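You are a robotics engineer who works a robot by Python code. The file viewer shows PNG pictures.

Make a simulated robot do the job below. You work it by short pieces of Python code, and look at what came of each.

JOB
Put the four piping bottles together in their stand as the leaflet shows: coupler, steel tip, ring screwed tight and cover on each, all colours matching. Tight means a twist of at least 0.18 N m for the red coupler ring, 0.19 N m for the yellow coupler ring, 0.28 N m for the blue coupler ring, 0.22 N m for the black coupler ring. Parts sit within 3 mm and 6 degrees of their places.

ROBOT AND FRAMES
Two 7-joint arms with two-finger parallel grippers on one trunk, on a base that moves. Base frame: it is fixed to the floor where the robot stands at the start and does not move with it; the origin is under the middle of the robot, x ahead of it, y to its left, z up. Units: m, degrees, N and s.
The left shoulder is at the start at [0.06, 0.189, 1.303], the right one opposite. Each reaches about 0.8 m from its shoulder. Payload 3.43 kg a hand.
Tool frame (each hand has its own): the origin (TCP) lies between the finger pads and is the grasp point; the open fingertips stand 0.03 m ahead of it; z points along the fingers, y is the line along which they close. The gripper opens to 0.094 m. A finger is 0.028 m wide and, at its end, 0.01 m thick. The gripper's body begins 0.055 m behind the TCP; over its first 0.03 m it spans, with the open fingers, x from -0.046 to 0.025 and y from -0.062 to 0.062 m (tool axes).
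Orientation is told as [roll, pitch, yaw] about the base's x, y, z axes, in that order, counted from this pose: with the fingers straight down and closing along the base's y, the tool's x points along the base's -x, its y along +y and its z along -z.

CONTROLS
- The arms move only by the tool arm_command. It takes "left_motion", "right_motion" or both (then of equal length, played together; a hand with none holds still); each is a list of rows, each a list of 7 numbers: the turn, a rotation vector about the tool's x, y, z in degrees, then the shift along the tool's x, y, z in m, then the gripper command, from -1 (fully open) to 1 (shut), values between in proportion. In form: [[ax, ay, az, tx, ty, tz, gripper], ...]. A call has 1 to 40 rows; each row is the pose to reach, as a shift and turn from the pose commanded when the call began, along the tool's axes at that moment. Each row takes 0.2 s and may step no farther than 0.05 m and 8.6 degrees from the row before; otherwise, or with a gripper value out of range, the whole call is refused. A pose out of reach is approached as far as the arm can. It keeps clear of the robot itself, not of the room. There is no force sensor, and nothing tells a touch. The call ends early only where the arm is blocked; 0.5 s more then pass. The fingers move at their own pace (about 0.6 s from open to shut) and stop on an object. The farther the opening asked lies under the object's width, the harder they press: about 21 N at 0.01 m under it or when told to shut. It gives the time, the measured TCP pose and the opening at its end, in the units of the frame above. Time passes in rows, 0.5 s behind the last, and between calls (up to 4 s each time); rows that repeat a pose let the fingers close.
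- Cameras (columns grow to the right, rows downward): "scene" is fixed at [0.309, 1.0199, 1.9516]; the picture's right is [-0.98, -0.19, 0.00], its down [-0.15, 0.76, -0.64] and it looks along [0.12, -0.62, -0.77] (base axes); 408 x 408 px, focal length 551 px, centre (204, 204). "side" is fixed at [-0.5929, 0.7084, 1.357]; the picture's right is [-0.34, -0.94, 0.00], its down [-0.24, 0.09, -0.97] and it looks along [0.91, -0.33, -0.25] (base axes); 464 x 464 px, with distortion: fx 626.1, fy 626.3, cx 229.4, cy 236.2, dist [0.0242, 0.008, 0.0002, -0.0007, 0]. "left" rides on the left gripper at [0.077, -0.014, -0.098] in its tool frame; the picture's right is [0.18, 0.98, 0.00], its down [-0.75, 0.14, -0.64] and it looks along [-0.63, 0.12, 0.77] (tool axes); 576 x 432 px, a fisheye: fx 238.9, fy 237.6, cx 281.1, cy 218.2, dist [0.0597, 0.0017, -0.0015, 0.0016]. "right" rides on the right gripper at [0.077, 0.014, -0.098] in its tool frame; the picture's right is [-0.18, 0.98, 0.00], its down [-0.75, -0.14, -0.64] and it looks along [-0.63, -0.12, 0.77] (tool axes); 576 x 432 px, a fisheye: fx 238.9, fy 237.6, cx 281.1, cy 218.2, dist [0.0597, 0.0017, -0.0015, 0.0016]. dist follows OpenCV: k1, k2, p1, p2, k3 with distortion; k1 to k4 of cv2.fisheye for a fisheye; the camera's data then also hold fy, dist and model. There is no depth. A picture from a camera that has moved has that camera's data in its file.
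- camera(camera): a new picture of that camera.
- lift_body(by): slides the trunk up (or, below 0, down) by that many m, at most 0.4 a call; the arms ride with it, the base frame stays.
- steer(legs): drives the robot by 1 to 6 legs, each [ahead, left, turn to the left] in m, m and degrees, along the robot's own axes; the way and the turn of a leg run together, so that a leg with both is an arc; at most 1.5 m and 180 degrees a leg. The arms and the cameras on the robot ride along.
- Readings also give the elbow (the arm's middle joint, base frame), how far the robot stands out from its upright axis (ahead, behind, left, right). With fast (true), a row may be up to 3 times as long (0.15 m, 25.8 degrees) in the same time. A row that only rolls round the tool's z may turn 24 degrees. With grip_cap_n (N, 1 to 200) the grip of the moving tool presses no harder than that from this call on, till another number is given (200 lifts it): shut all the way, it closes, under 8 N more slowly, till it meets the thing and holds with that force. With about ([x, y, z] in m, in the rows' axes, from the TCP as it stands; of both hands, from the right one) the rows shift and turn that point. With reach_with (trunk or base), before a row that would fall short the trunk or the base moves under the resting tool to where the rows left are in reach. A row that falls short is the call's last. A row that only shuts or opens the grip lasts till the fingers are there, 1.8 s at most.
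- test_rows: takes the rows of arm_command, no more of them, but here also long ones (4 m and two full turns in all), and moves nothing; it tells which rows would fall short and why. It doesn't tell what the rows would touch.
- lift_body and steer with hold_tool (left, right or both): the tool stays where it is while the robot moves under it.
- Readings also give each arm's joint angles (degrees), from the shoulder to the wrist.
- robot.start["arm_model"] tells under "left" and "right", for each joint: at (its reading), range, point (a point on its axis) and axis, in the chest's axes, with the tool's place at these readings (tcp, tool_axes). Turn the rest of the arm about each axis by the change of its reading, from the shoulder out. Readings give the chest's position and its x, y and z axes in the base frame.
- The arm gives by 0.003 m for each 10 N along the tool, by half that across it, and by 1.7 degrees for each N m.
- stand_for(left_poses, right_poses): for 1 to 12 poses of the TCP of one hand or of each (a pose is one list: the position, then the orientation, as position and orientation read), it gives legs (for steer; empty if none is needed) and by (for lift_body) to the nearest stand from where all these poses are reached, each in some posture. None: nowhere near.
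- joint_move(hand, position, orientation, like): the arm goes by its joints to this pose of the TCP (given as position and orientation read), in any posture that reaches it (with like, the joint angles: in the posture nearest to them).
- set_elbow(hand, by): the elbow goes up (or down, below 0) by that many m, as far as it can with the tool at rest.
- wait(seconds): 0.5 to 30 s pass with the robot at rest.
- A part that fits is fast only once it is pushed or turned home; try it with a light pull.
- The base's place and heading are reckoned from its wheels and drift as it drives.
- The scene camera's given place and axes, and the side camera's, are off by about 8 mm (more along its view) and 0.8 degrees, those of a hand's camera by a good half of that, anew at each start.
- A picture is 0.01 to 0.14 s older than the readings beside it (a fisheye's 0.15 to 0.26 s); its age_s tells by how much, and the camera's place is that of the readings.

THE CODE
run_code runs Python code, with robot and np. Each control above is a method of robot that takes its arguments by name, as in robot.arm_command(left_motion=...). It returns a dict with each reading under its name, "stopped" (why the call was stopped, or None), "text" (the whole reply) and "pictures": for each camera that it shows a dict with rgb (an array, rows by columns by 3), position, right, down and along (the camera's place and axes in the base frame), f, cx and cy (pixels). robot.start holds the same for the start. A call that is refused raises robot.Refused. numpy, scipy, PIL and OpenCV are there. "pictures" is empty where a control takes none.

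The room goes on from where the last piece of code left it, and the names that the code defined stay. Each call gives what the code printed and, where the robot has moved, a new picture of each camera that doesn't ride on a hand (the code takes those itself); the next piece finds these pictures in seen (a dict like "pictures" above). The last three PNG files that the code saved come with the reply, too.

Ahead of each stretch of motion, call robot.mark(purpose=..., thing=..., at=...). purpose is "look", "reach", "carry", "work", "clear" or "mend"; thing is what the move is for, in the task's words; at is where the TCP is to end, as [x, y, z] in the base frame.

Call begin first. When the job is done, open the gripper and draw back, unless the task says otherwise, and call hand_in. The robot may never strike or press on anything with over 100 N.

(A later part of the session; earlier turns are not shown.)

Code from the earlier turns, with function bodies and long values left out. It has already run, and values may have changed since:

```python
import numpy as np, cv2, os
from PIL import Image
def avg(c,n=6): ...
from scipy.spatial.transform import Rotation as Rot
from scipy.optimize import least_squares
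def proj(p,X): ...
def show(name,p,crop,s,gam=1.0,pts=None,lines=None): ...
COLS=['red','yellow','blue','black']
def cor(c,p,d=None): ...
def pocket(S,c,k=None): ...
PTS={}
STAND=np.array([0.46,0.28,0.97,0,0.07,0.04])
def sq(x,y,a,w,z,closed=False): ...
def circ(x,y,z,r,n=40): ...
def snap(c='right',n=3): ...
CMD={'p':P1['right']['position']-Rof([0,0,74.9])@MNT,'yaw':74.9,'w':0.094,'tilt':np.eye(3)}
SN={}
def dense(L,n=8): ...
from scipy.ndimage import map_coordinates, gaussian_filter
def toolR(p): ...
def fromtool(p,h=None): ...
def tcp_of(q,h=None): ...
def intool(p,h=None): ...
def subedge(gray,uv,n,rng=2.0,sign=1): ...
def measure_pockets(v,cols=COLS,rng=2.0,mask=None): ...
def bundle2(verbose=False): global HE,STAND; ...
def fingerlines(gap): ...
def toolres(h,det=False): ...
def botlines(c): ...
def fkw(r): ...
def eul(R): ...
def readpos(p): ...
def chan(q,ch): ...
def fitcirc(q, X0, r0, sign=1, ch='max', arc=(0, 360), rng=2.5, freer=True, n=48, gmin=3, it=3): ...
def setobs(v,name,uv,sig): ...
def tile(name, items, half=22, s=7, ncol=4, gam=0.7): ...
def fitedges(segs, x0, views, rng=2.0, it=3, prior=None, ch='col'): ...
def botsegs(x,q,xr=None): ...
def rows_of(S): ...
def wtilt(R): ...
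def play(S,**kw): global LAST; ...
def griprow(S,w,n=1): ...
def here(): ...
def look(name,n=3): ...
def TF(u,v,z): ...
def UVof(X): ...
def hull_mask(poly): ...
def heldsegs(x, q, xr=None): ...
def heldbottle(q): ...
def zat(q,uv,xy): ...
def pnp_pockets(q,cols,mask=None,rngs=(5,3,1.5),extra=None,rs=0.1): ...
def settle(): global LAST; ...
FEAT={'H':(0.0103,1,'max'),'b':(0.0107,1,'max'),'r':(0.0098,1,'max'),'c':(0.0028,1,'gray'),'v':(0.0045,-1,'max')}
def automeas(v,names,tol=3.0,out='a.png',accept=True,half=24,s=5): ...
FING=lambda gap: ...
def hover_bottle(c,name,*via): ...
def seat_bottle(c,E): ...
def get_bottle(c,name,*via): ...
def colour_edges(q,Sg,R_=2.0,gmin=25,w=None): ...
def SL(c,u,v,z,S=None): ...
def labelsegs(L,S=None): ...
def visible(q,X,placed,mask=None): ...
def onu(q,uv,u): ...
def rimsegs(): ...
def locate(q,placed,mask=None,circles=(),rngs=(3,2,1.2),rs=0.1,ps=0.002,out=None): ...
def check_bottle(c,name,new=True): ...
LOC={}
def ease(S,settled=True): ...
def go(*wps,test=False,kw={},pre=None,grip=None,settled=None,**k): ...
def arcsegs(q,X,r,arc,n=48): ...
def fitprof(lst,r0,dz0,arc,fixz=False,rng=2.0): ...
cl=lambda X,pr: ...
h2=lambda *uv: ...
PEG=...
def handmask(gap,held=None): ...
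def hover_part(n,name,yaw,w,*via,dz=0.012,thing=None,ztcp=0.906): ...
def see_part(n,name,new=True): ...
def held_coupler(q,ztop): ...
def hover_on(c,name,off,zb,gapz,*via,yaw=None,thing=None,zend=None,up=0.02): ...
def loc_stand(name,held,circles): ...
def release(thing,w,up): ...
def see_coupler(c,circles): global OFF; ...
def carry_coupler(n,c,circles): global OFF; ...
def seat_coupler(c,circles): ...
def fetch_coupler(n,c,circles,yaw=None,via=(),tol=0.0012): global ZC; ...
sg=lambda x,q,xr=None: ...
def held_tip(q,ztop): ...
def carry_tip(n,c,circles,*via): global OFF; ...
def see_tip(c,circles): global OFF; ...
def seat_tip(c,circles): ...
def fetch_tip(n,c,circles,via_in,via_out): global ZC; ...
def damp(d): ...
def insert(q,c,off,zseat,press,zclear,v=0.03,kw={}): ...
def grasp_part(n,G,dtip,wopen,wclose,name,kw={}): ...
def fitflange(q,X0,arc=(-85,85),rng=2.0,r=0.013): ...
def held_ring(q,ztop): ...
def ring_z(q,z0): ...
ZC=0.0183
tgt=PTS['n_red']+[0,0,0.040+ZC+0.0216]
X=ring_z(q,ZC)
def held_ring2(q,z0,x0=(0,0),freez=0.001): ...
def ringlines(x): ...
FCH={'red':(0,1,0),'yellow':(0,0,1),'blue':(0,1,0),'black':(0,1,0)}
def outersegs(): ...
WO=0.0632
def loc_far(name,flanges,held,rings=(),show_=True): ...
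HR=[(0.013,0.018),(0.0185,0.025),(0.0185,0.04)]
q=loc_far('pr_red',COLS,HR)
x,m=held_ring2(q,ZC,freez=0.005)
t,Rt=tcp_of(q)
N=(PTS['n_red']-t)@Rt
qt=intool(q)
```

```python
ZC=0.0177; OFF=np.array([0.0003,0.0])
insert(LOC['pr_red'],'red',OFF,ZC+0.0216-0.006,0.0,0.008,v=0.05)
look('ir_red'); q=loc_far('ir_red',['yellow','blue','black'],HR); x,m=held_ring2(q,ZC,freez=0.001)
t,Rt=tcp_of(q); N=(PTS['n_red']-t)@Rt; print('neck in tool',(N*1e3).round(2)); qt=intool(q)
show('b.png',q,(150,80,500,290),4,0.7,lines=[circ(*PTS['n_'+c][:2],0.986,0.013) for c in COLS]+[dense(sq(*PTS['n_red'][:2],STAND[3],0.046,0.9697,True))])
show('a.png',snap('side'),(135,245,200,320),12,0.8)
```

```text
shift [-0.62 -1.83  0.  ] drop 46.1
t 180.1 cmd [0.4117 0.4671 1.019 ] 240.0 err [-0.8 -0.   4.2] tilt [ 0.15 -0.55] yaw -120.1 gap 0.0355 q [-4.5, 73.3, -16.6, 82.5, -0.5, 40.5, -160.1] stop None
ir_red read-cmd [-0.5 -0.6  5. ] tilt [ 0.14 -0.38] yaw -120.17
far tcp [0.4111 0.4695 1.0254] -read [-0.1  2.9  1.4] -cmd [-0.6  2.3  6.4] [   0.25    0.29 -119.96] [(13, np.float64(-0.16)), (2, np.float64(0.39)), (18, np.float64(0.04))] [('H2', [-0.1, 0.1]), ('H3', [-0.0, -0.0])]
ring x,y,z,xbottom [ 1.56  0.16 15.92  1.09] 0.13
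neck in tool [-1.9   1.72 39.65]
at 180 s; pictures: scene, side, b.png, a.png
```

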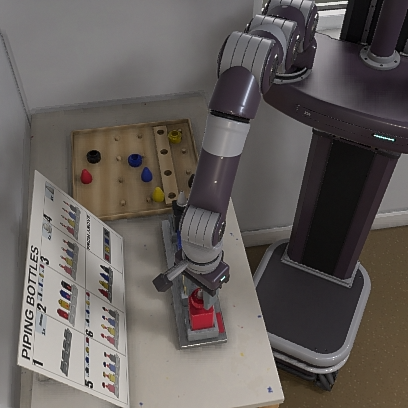

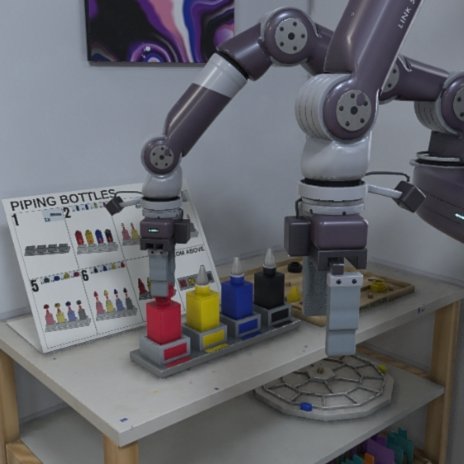

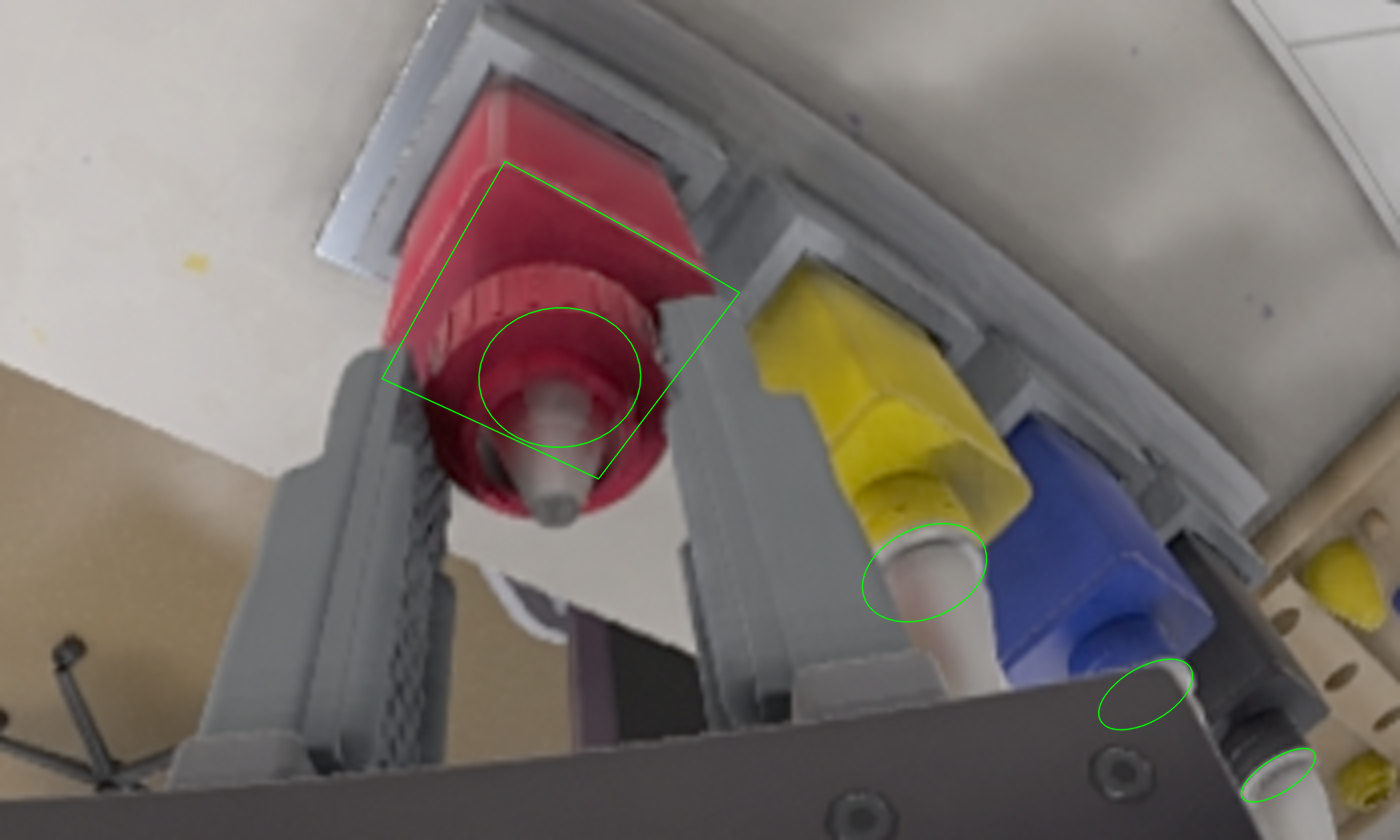

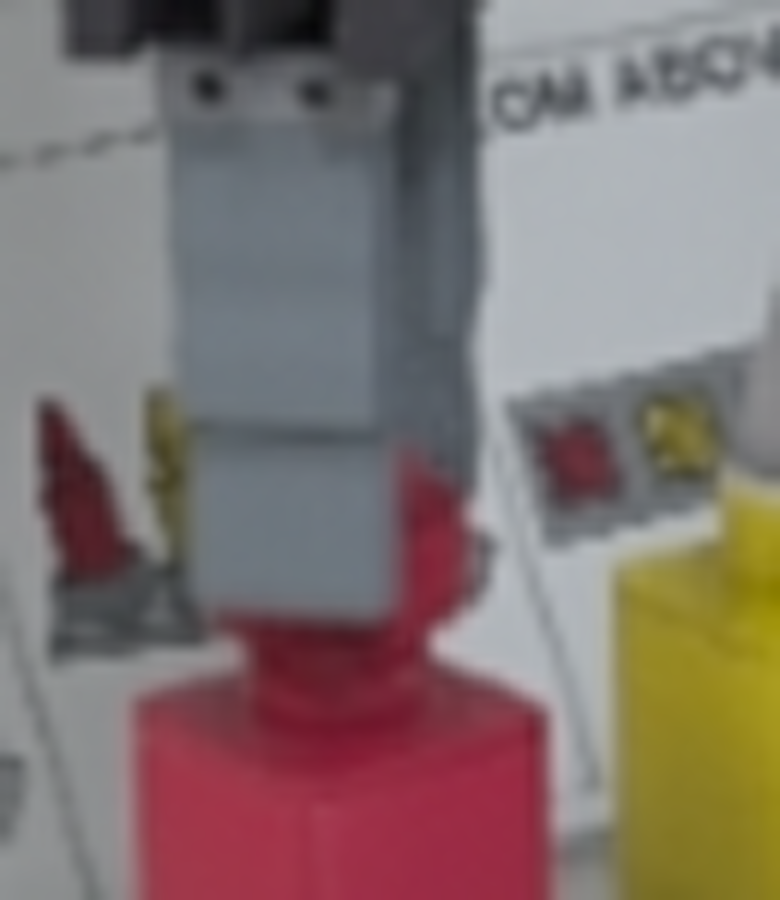

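```python
q=look('ir_red2'); qt=intool(q)
x,m=held_ring2(q,ZC,freez=0.002)
zt=0.003
sg=lambda y,q,xr=None:arcsegs(q,np.array([y[0],y[1],zt]),0.003,(100,260),n=48)
y,rms,m2=fitedges(sg,[-0.002,0.001],[qt],rng=3); print('tip top in tool',y*1e3,rms)
show('a.png',qt,(235,125,345,225),12,0.6,lines=ringlines(x)+[circ(y[0],y[1],zt,0.003)])
show('b.png',qt,(235,125,345,225),12,0.6)
s=avg('side',4); show('c.png',s,(140,272,190,312),24,0.6)
```

```text
ir_red2 read-cmd [-0.5 -0.6  5. ] tilt [ 0.14 -0.38] yaw -120.17
ring x,y,z,xbottom [ 1.44  0.16 16.04  1.04] 0.15
tip top in tool [0.06272877 0.37849658] 0.11646750169395535
side std 0.6041273167373548
at 180 s; pictures: a.png, b.png, c.png
```

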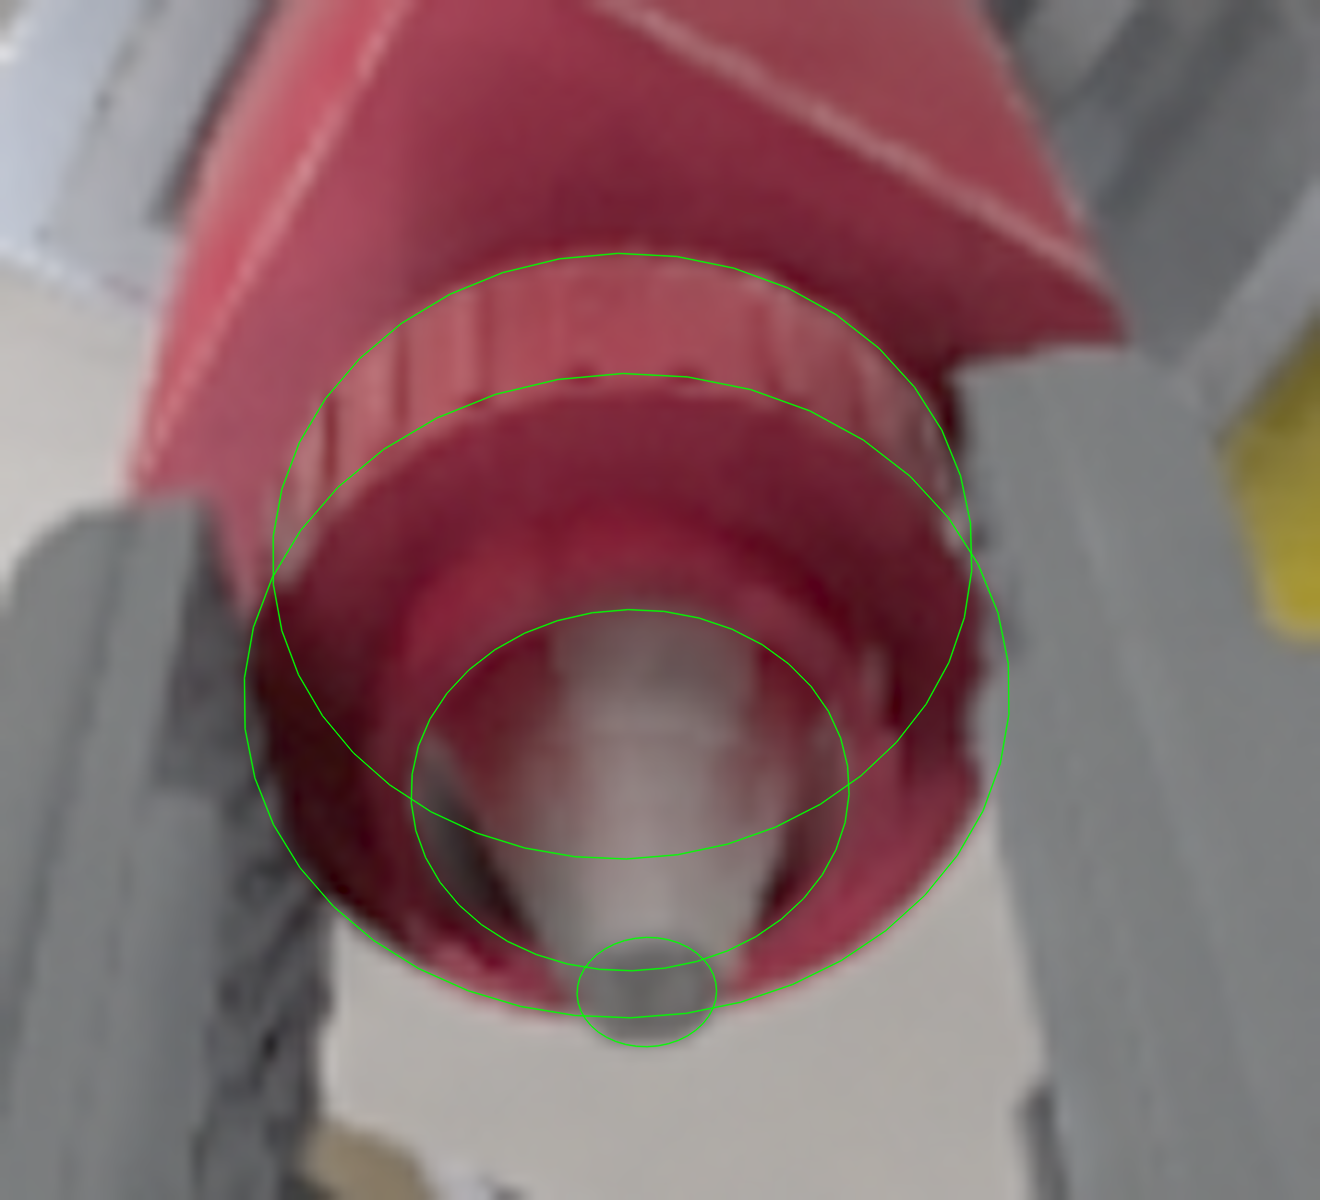

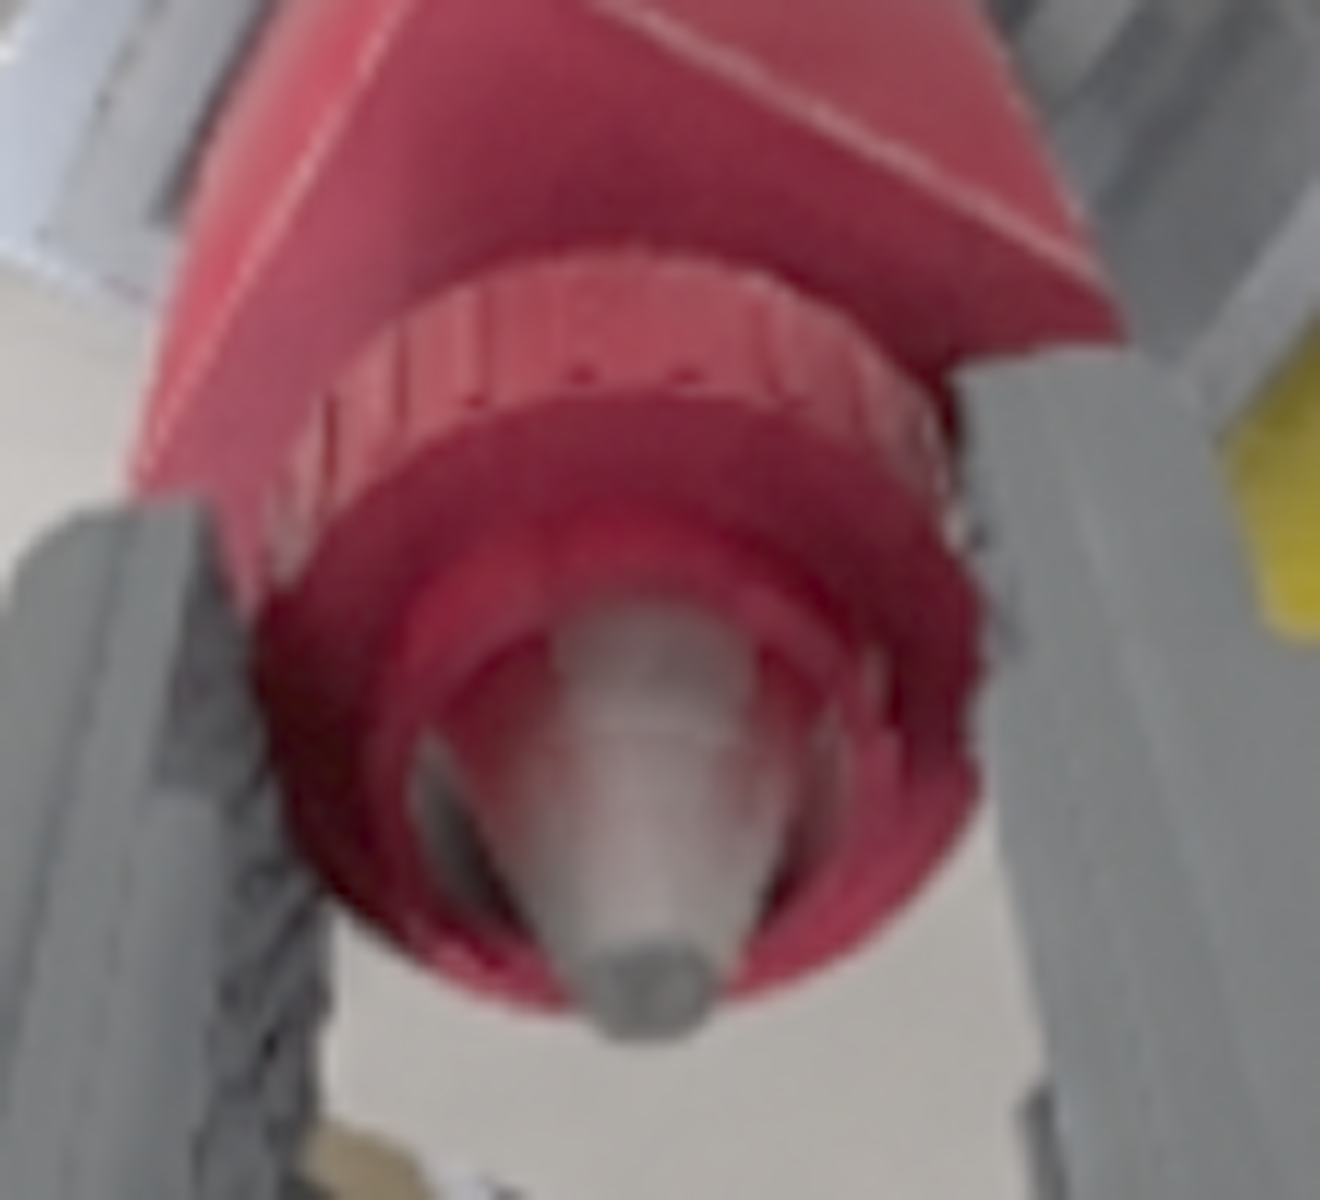

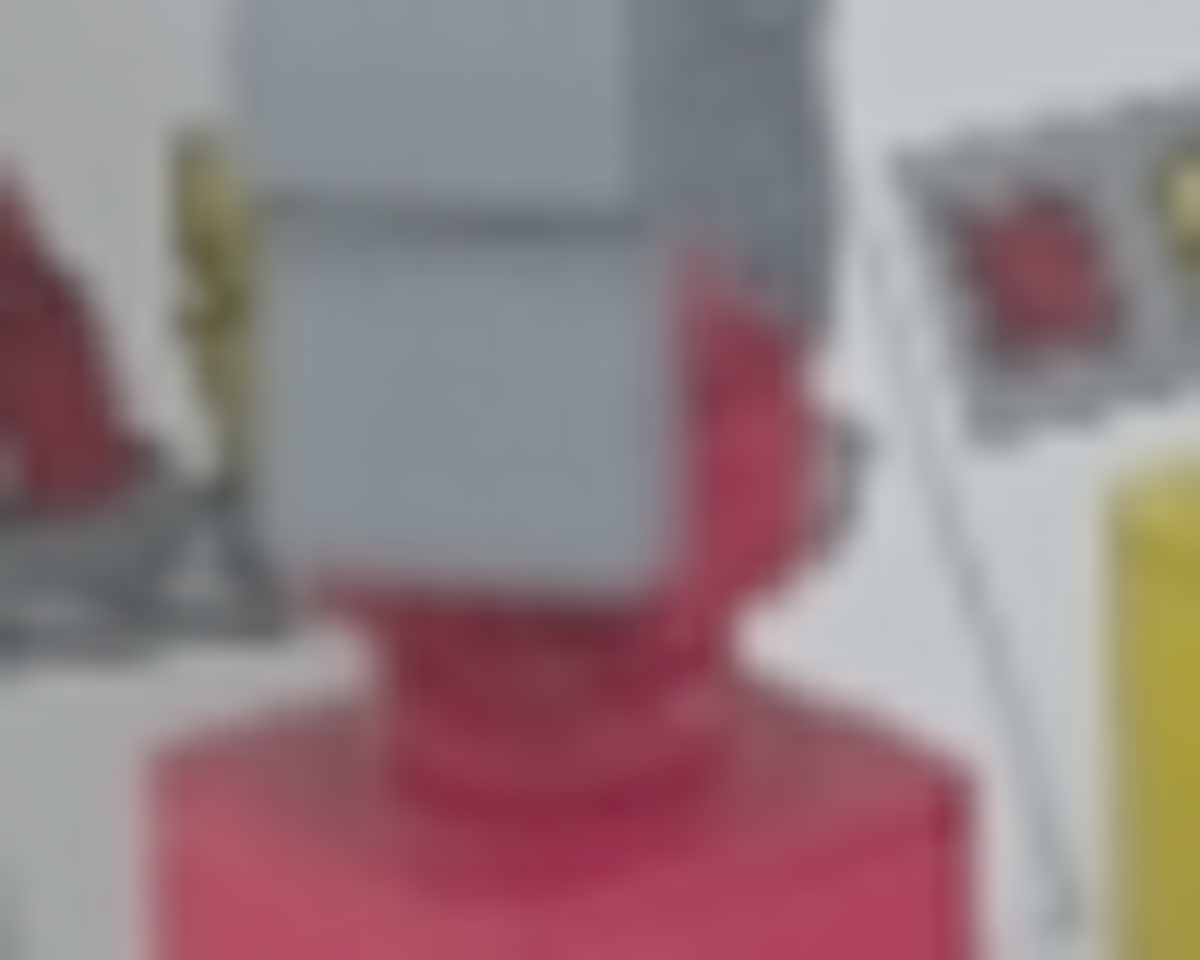

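```python
def turn(deg,dz=0.0,rate=22.,dxy=(0,0),kw={},tail=True):
    n=int(np.ceil(abs(deg)/rate))+1; st=np.r_[0.5,np.ones(n-2),0.5] if n>2 else np.ones(n); s=np.cumsum(st)/st.sum()
    if tail: s=np.r_[s[:-1],1-0.2/abs(deg),1]
    S=np.repeat(here(),len(s),0); S[:,3]-=deg*s; S[:,2]+=dz*s; S[:,:2]+=np.outer(s,dxy)
    return play(S,**kw)
robot.mark(purpose='work',thing='red coupler ring',at=[float(v) for v in PTS['n_red']+[0,0,0.029]])
turn(200)
def ringcheck(name,c,z0=None):
    look(name); q=loc_stand(name,HR+[(0.004,-0.008)],[]); x,m=held_ring2(q,ZC if z0 is None else z0,freez=0.002); t,Rt=tcp_of(q)
    print('ring bottom z',(t[2]-x[2]-0.0216).round(4),'tcp-pocket uv',((UVof(t)-UVof(pocket(STAND,c)))*1e3).round(1),'yaw lag',((eul(Rt)[2]-CMD['yaw']+180)%360-180).round(2))
    return q,x
q,x=ringcheck('t1_red','red')
show('a.png',intool(q),(235,125,345,225),10,0.6)
show('b.png',snap('side'),(135,255,200,330),12,0.7)
```

```text
t 182.9 cmd [0.4117 0.4671 1.019 ] 40.0 err [ 0.3 -0.2  3.5] tilt [0.29 0.12] yaw 39.9 gap 0.0353 q [-4.3, 70.0, -9.7, 78.9, 0.3, 40.4, 39.1] stop None
t1_red read-cmd [0.4 0.9 4. ] tilt [0.26 0.15] yaw 39.93
locate tcp [0.4117 0.4671 1.023 ] -read [-0.4 -1.   0. ] -cmd [-0.  -0.1  4. ] [ 0.55 -0.36 40.18] n 139 [] med 0.49
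ring x,y,z,xbottom [ 1.4   0.2  16.1   1.08] 0.13
ring bottom z 0.9853 tcp-pocket uv [ 0.2 -0.8] yaw lag 0.18
at 183 s; pictures: scene, side, a.png, b.png
```

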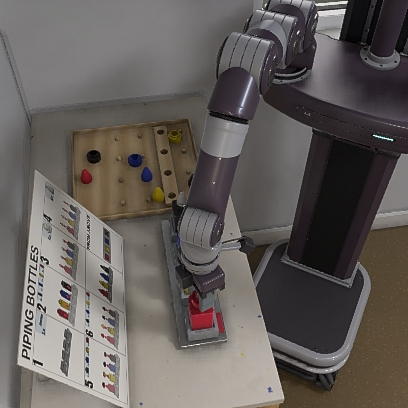

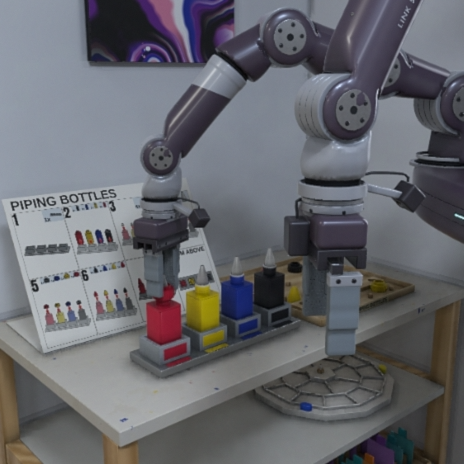

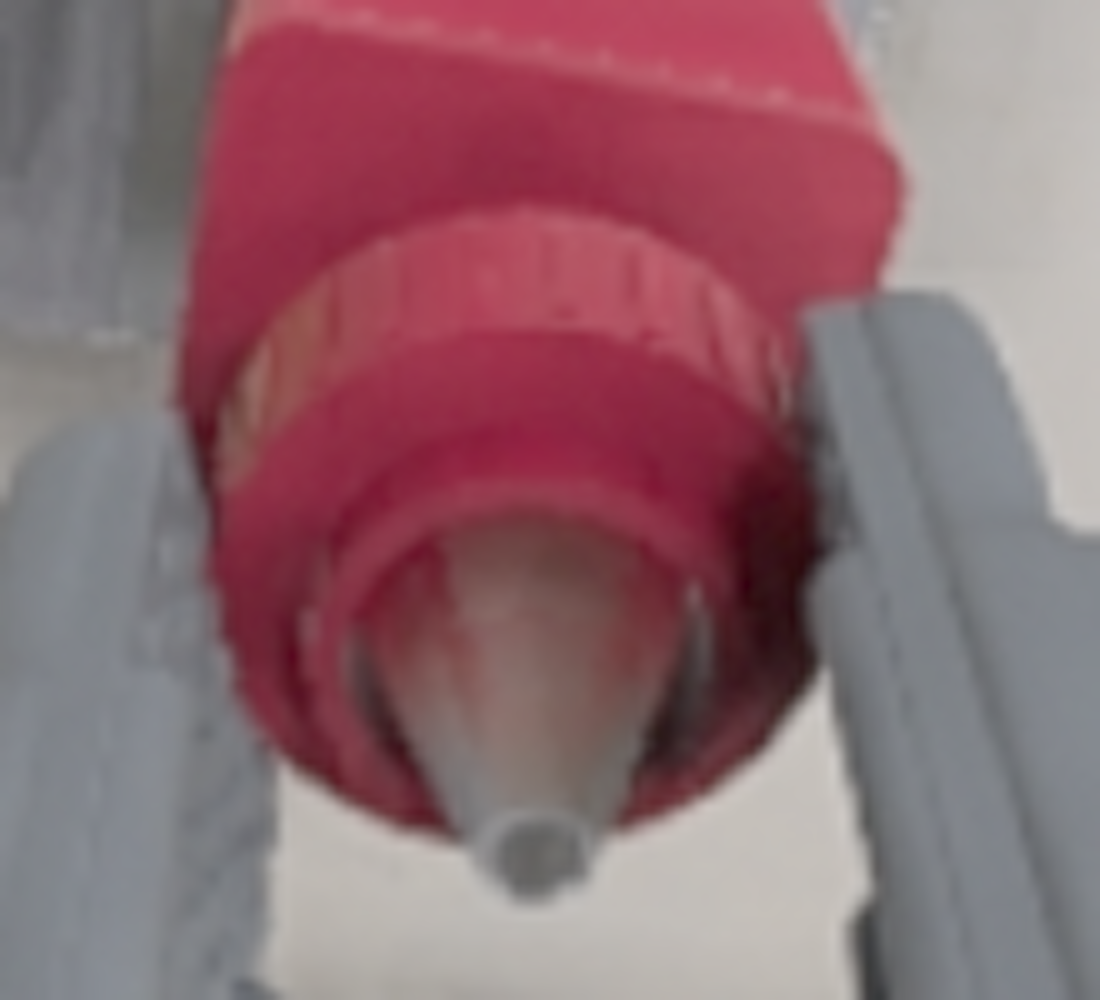

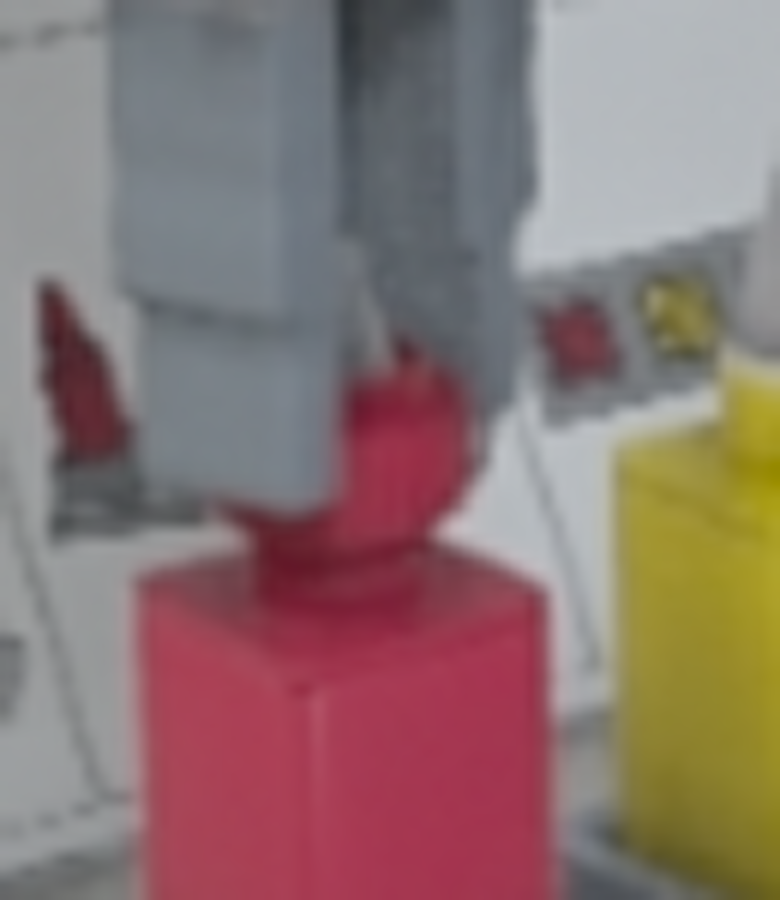

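```python
turn(122,dz=-0.0003)
q=look('t2_red'); x,m=held_ring2(q,ZC,freez=0.002)
print('yaw lag',((eul(toolR(q))[2]-CMD['yaw']+180)%360-180).round(2))
def unroll(q,x,z=(0.008,0.020),r=0.0185,a=(-75,75)):
    qt=intool(q); A,Z=np.meshgrid(np.radians(np.arange(a[0],a[1],0.15)),np.linspace(z[0],z[1],70))
    uv=proj(qt,np.c_[x[0]+r*np.cos(A).ravel(),x[1]+r*np.sin(A).ravel(),x[2]+Z.ravel()]).reshape(*A.shape,2).astype(np.float32)-0.5
    im=cv2.remap(q['rgb'],uv[...,0],uv[...,1],cv2.INTER_CUBIC).astype(float).max(2); p=im.mean(0); d=im/gaussian_filter(im,(5,40))-1
    return np.clip(128+d*700,0,255).astype(np.uint8)
Image.fromarray(np.vstack([np.pad(unroll(SN[n],x),((3,3),(0,0))) for n in ['g_rred','pr_red','ir_red','t1_red','t2_red']])).save('c.png')
show('a.png',intool(q),(235,125,345,225),10,0.6)
show('b.png',snap('side'),(135,255,200,330),12,0.7)
```

```text
t 184.6 cmd [0.4117 0.4671 1.0187] -82.0 err [-0.3 -1.8  1.6] tilt [ 0.33 -0.15] yaw -81.7 gap 0.0353 q [-4.4, 68.1, -6.0, 77.5, -0.1, 40.0, 161.1] stop None
t2_red read-cmd [ 0.4 -0.6  2.2] tilt [ 0.28 -0.18] yaw -81.74
ring x,y,z,xbottom [ 1.5   0.11 15.91  1.2 ] 0.12
yaw lag 0.26
at 185 s; pictures: scene, side, c.png, a.png, b.png
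```

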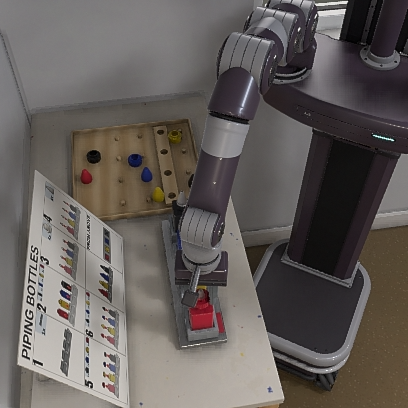

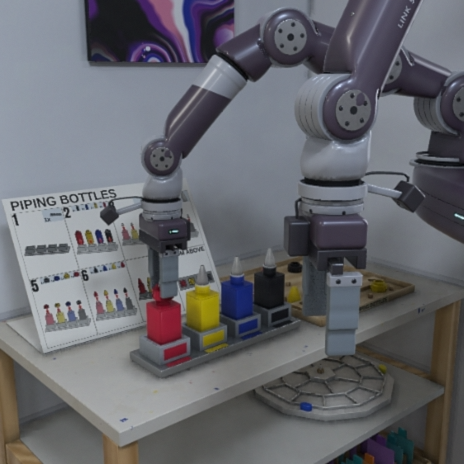

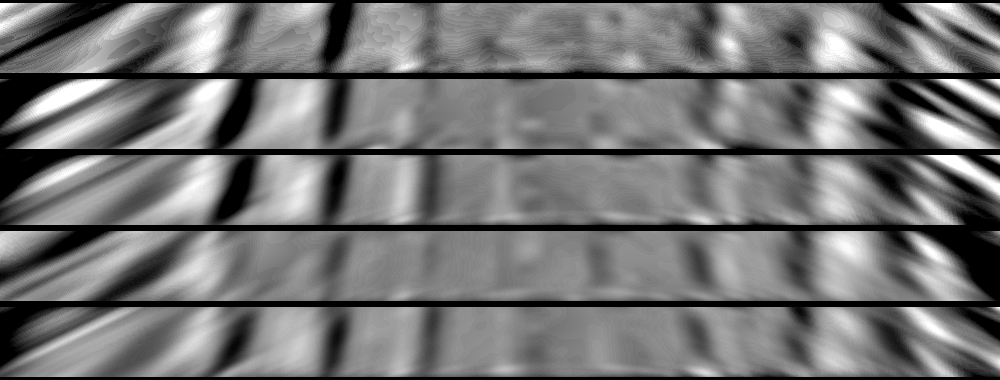

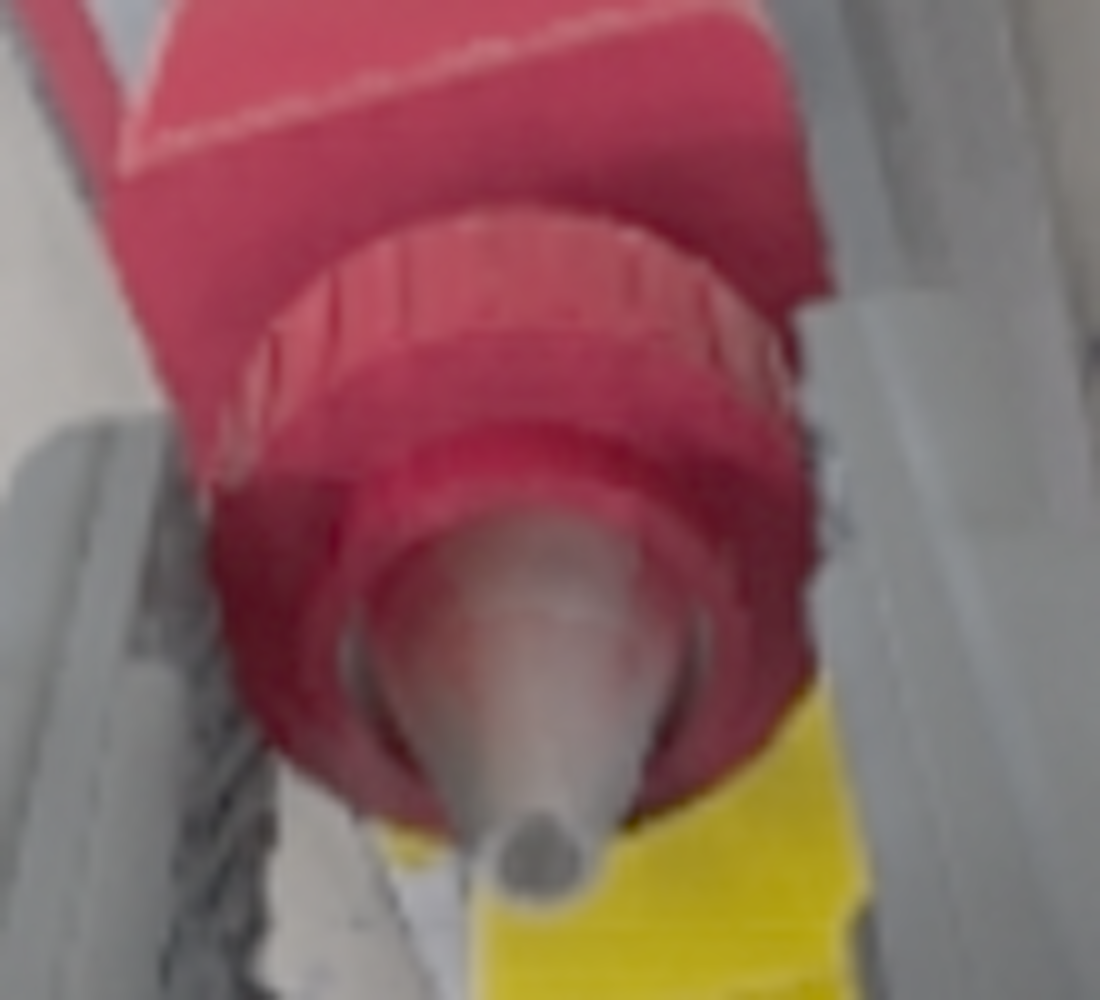

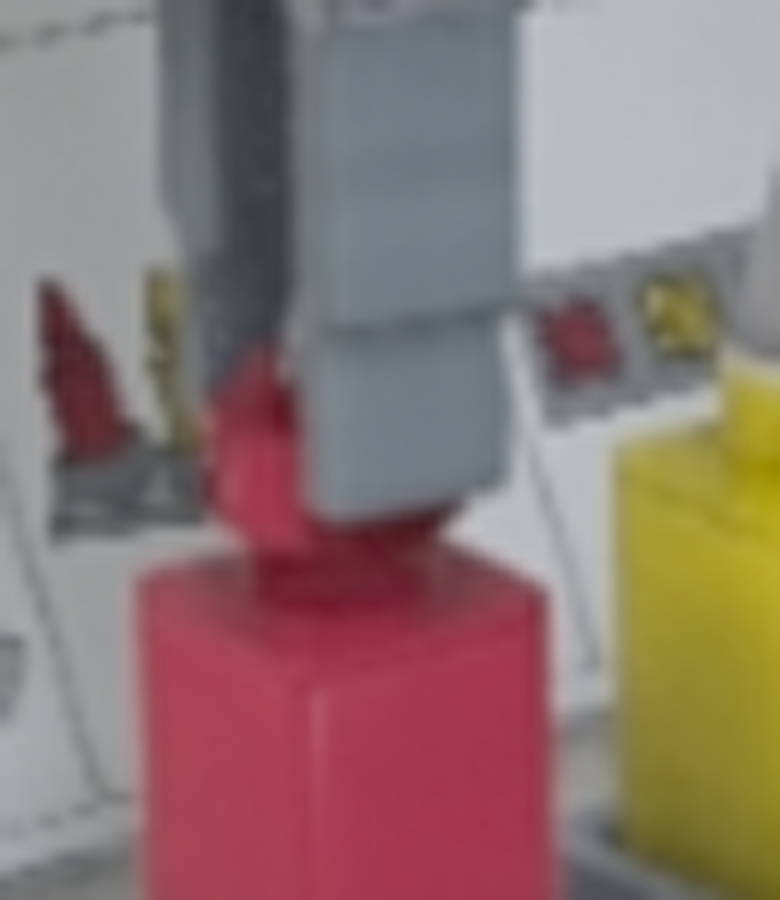

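```python
qt=intool(SN['pr_red'])
for zt,xx in [(0.0167,0.00104),(0.0177,0.0004)]:
    sg=lambda y,q,xr=None:arcsegs(q,np.array([xx,0,zt+y[0]]),0.01015,(140,220),n=90)
    print('bore length',fitedges(sg,[0.010],[qt],rng=3)[:2])
# tip silhouette from an oblique view
q=LOC['ut_blue']; X=PTS['tr']
show('a.png',q,(455,115,530,175),14,0.7,lines=[circ(X[0],X[1],0.9877+h,r) for h,r in [(0.001,0.0108),(0.005,0.01015),(0.0123,0.009),(0.0338,0.003)]])
for n in ['ir_red2','t1_red','t2_red']:
    qt=intool(SN[n]); f=fitcirc(qt,np.array([0,0,0.001]),0.002,ch='gray',rng=3,gmin=1); print(n,f['uv'].round(2),(f['X']*1e3).round(2))
```

```text
bore length (array([0.00915541]), 0.15755455426393625)
bore length (array([0.00905006]), 0.21950083765347544)
ir_red2 [288.97 207.8 ] [1.57 0.61 1.  ]
t1_red [289.1  211.16] [-0.6   0.32  1.  ]
t2_red [288.98 211.52] [-0.83  0.22  1.  ]
at 185 s; pictures: a.png
```

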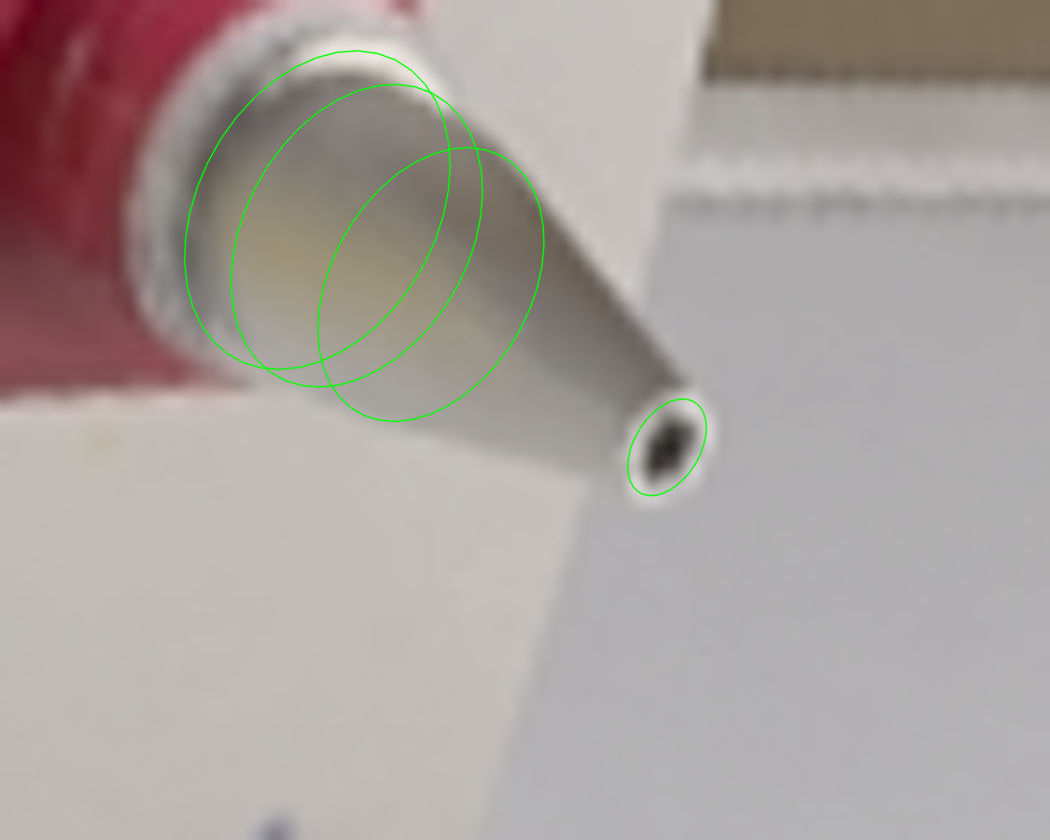

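```python
import inspect
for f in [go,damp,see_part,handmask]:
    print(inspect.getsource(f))
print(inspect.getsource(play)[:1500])
q=look('now0')
show('a.png',q,(0,0,576,432),2,0.8)
s=snap('side'); show('b.png',s,(120,200,330,360),5,0.8)
s2=snap('scene'); show('c.png',s2,(0,0,408,408),2.5,0.8)
print(LAST['text'])
```

```text
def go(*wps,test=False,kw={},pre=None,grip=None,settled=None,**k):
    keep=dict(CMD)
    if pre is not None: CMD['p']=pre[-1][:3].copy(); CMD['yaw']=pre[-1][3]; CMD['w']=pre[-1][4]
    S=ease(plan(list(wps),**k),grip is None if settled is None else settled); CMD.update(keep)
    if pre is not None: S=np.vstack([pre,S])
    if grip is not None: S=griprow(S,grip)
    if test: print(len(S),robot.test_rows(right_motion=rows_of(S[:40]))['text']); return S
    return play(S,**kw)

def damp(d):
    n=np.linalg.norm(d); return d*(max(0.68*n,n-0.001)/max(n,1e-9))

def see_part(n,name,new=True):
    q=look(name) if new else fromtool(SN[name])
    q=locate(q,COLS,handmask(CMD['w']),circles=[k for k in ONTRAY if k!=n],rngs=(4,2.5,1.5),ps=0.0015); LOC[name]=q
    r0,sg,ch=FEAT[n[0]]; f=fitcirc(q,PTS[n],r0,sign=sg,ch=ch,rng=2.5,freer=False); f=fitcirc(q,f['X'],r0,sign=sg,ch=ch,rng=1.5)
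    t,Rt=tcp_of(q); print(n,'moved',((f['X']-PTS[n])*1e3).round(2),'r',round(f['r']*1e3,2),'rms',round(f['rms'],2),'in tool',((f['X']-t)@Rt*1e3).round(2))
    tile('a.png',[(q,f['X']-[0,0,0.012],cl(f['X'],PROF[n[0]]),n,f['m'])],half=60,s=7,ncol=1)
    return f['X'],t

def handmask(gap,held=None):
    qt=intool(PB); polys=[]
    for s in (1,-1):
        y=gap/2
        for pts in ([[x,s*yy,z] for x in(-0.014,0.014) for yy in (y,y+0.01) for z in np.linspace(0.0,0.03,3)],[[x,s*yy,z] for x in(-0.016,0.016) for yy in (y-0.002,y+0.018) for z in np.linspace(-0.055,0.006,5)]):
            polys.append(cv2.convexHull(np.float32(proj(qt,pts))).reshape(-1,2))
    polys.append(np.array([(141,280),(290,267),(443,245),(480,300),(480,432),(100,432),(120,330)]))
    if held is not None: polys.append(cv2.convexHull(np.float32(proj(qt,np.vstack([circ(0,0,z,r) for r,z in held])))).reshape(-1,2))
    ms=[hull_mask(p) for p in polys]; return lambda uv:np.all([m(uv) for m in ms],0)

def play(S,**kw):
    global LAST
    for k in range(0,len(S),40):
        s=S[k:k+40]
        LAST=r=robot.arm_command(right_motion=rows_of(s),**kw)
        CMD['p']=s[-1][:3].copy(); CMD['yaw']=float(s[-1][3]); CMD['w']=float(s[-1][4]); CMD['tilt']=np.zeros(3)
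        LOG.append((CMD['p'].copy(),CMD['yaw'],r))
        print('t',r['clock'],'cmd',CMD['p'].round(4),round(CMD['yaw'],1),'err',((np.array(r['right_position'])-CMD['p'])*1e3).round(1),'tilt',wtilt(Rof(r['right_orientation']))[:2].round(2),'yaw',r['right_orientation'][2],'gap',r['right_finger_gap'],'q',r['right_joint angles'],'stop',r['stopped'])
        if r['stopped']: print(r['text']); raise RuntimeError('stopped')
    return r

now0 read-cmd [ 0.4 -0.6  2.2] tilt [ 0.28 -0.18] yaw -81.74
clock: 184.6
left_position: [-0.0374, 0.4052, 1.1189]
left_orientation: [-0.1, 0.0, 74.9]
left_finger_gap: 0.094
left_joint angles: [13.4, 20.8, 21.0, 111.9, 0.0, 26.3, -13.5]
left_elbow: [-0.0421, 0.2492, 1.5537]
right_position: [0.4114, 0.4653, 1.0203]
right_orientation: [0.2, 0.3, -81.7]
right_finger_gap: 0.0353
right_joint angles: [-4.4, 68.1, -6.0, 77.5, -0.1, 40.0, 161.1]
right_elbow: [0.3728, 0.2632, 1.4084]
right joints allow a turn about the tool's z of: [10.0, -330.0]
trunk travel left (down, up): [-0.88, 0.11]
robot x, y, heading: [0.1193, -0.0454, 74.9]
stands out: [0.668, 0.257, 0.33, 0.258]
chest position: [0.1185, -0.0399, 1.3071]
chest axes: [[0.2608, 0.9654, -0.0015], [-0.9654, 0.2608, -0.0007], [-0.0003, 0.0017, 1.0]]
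at 185 s; pictures: a.png, b.png, c.png
```

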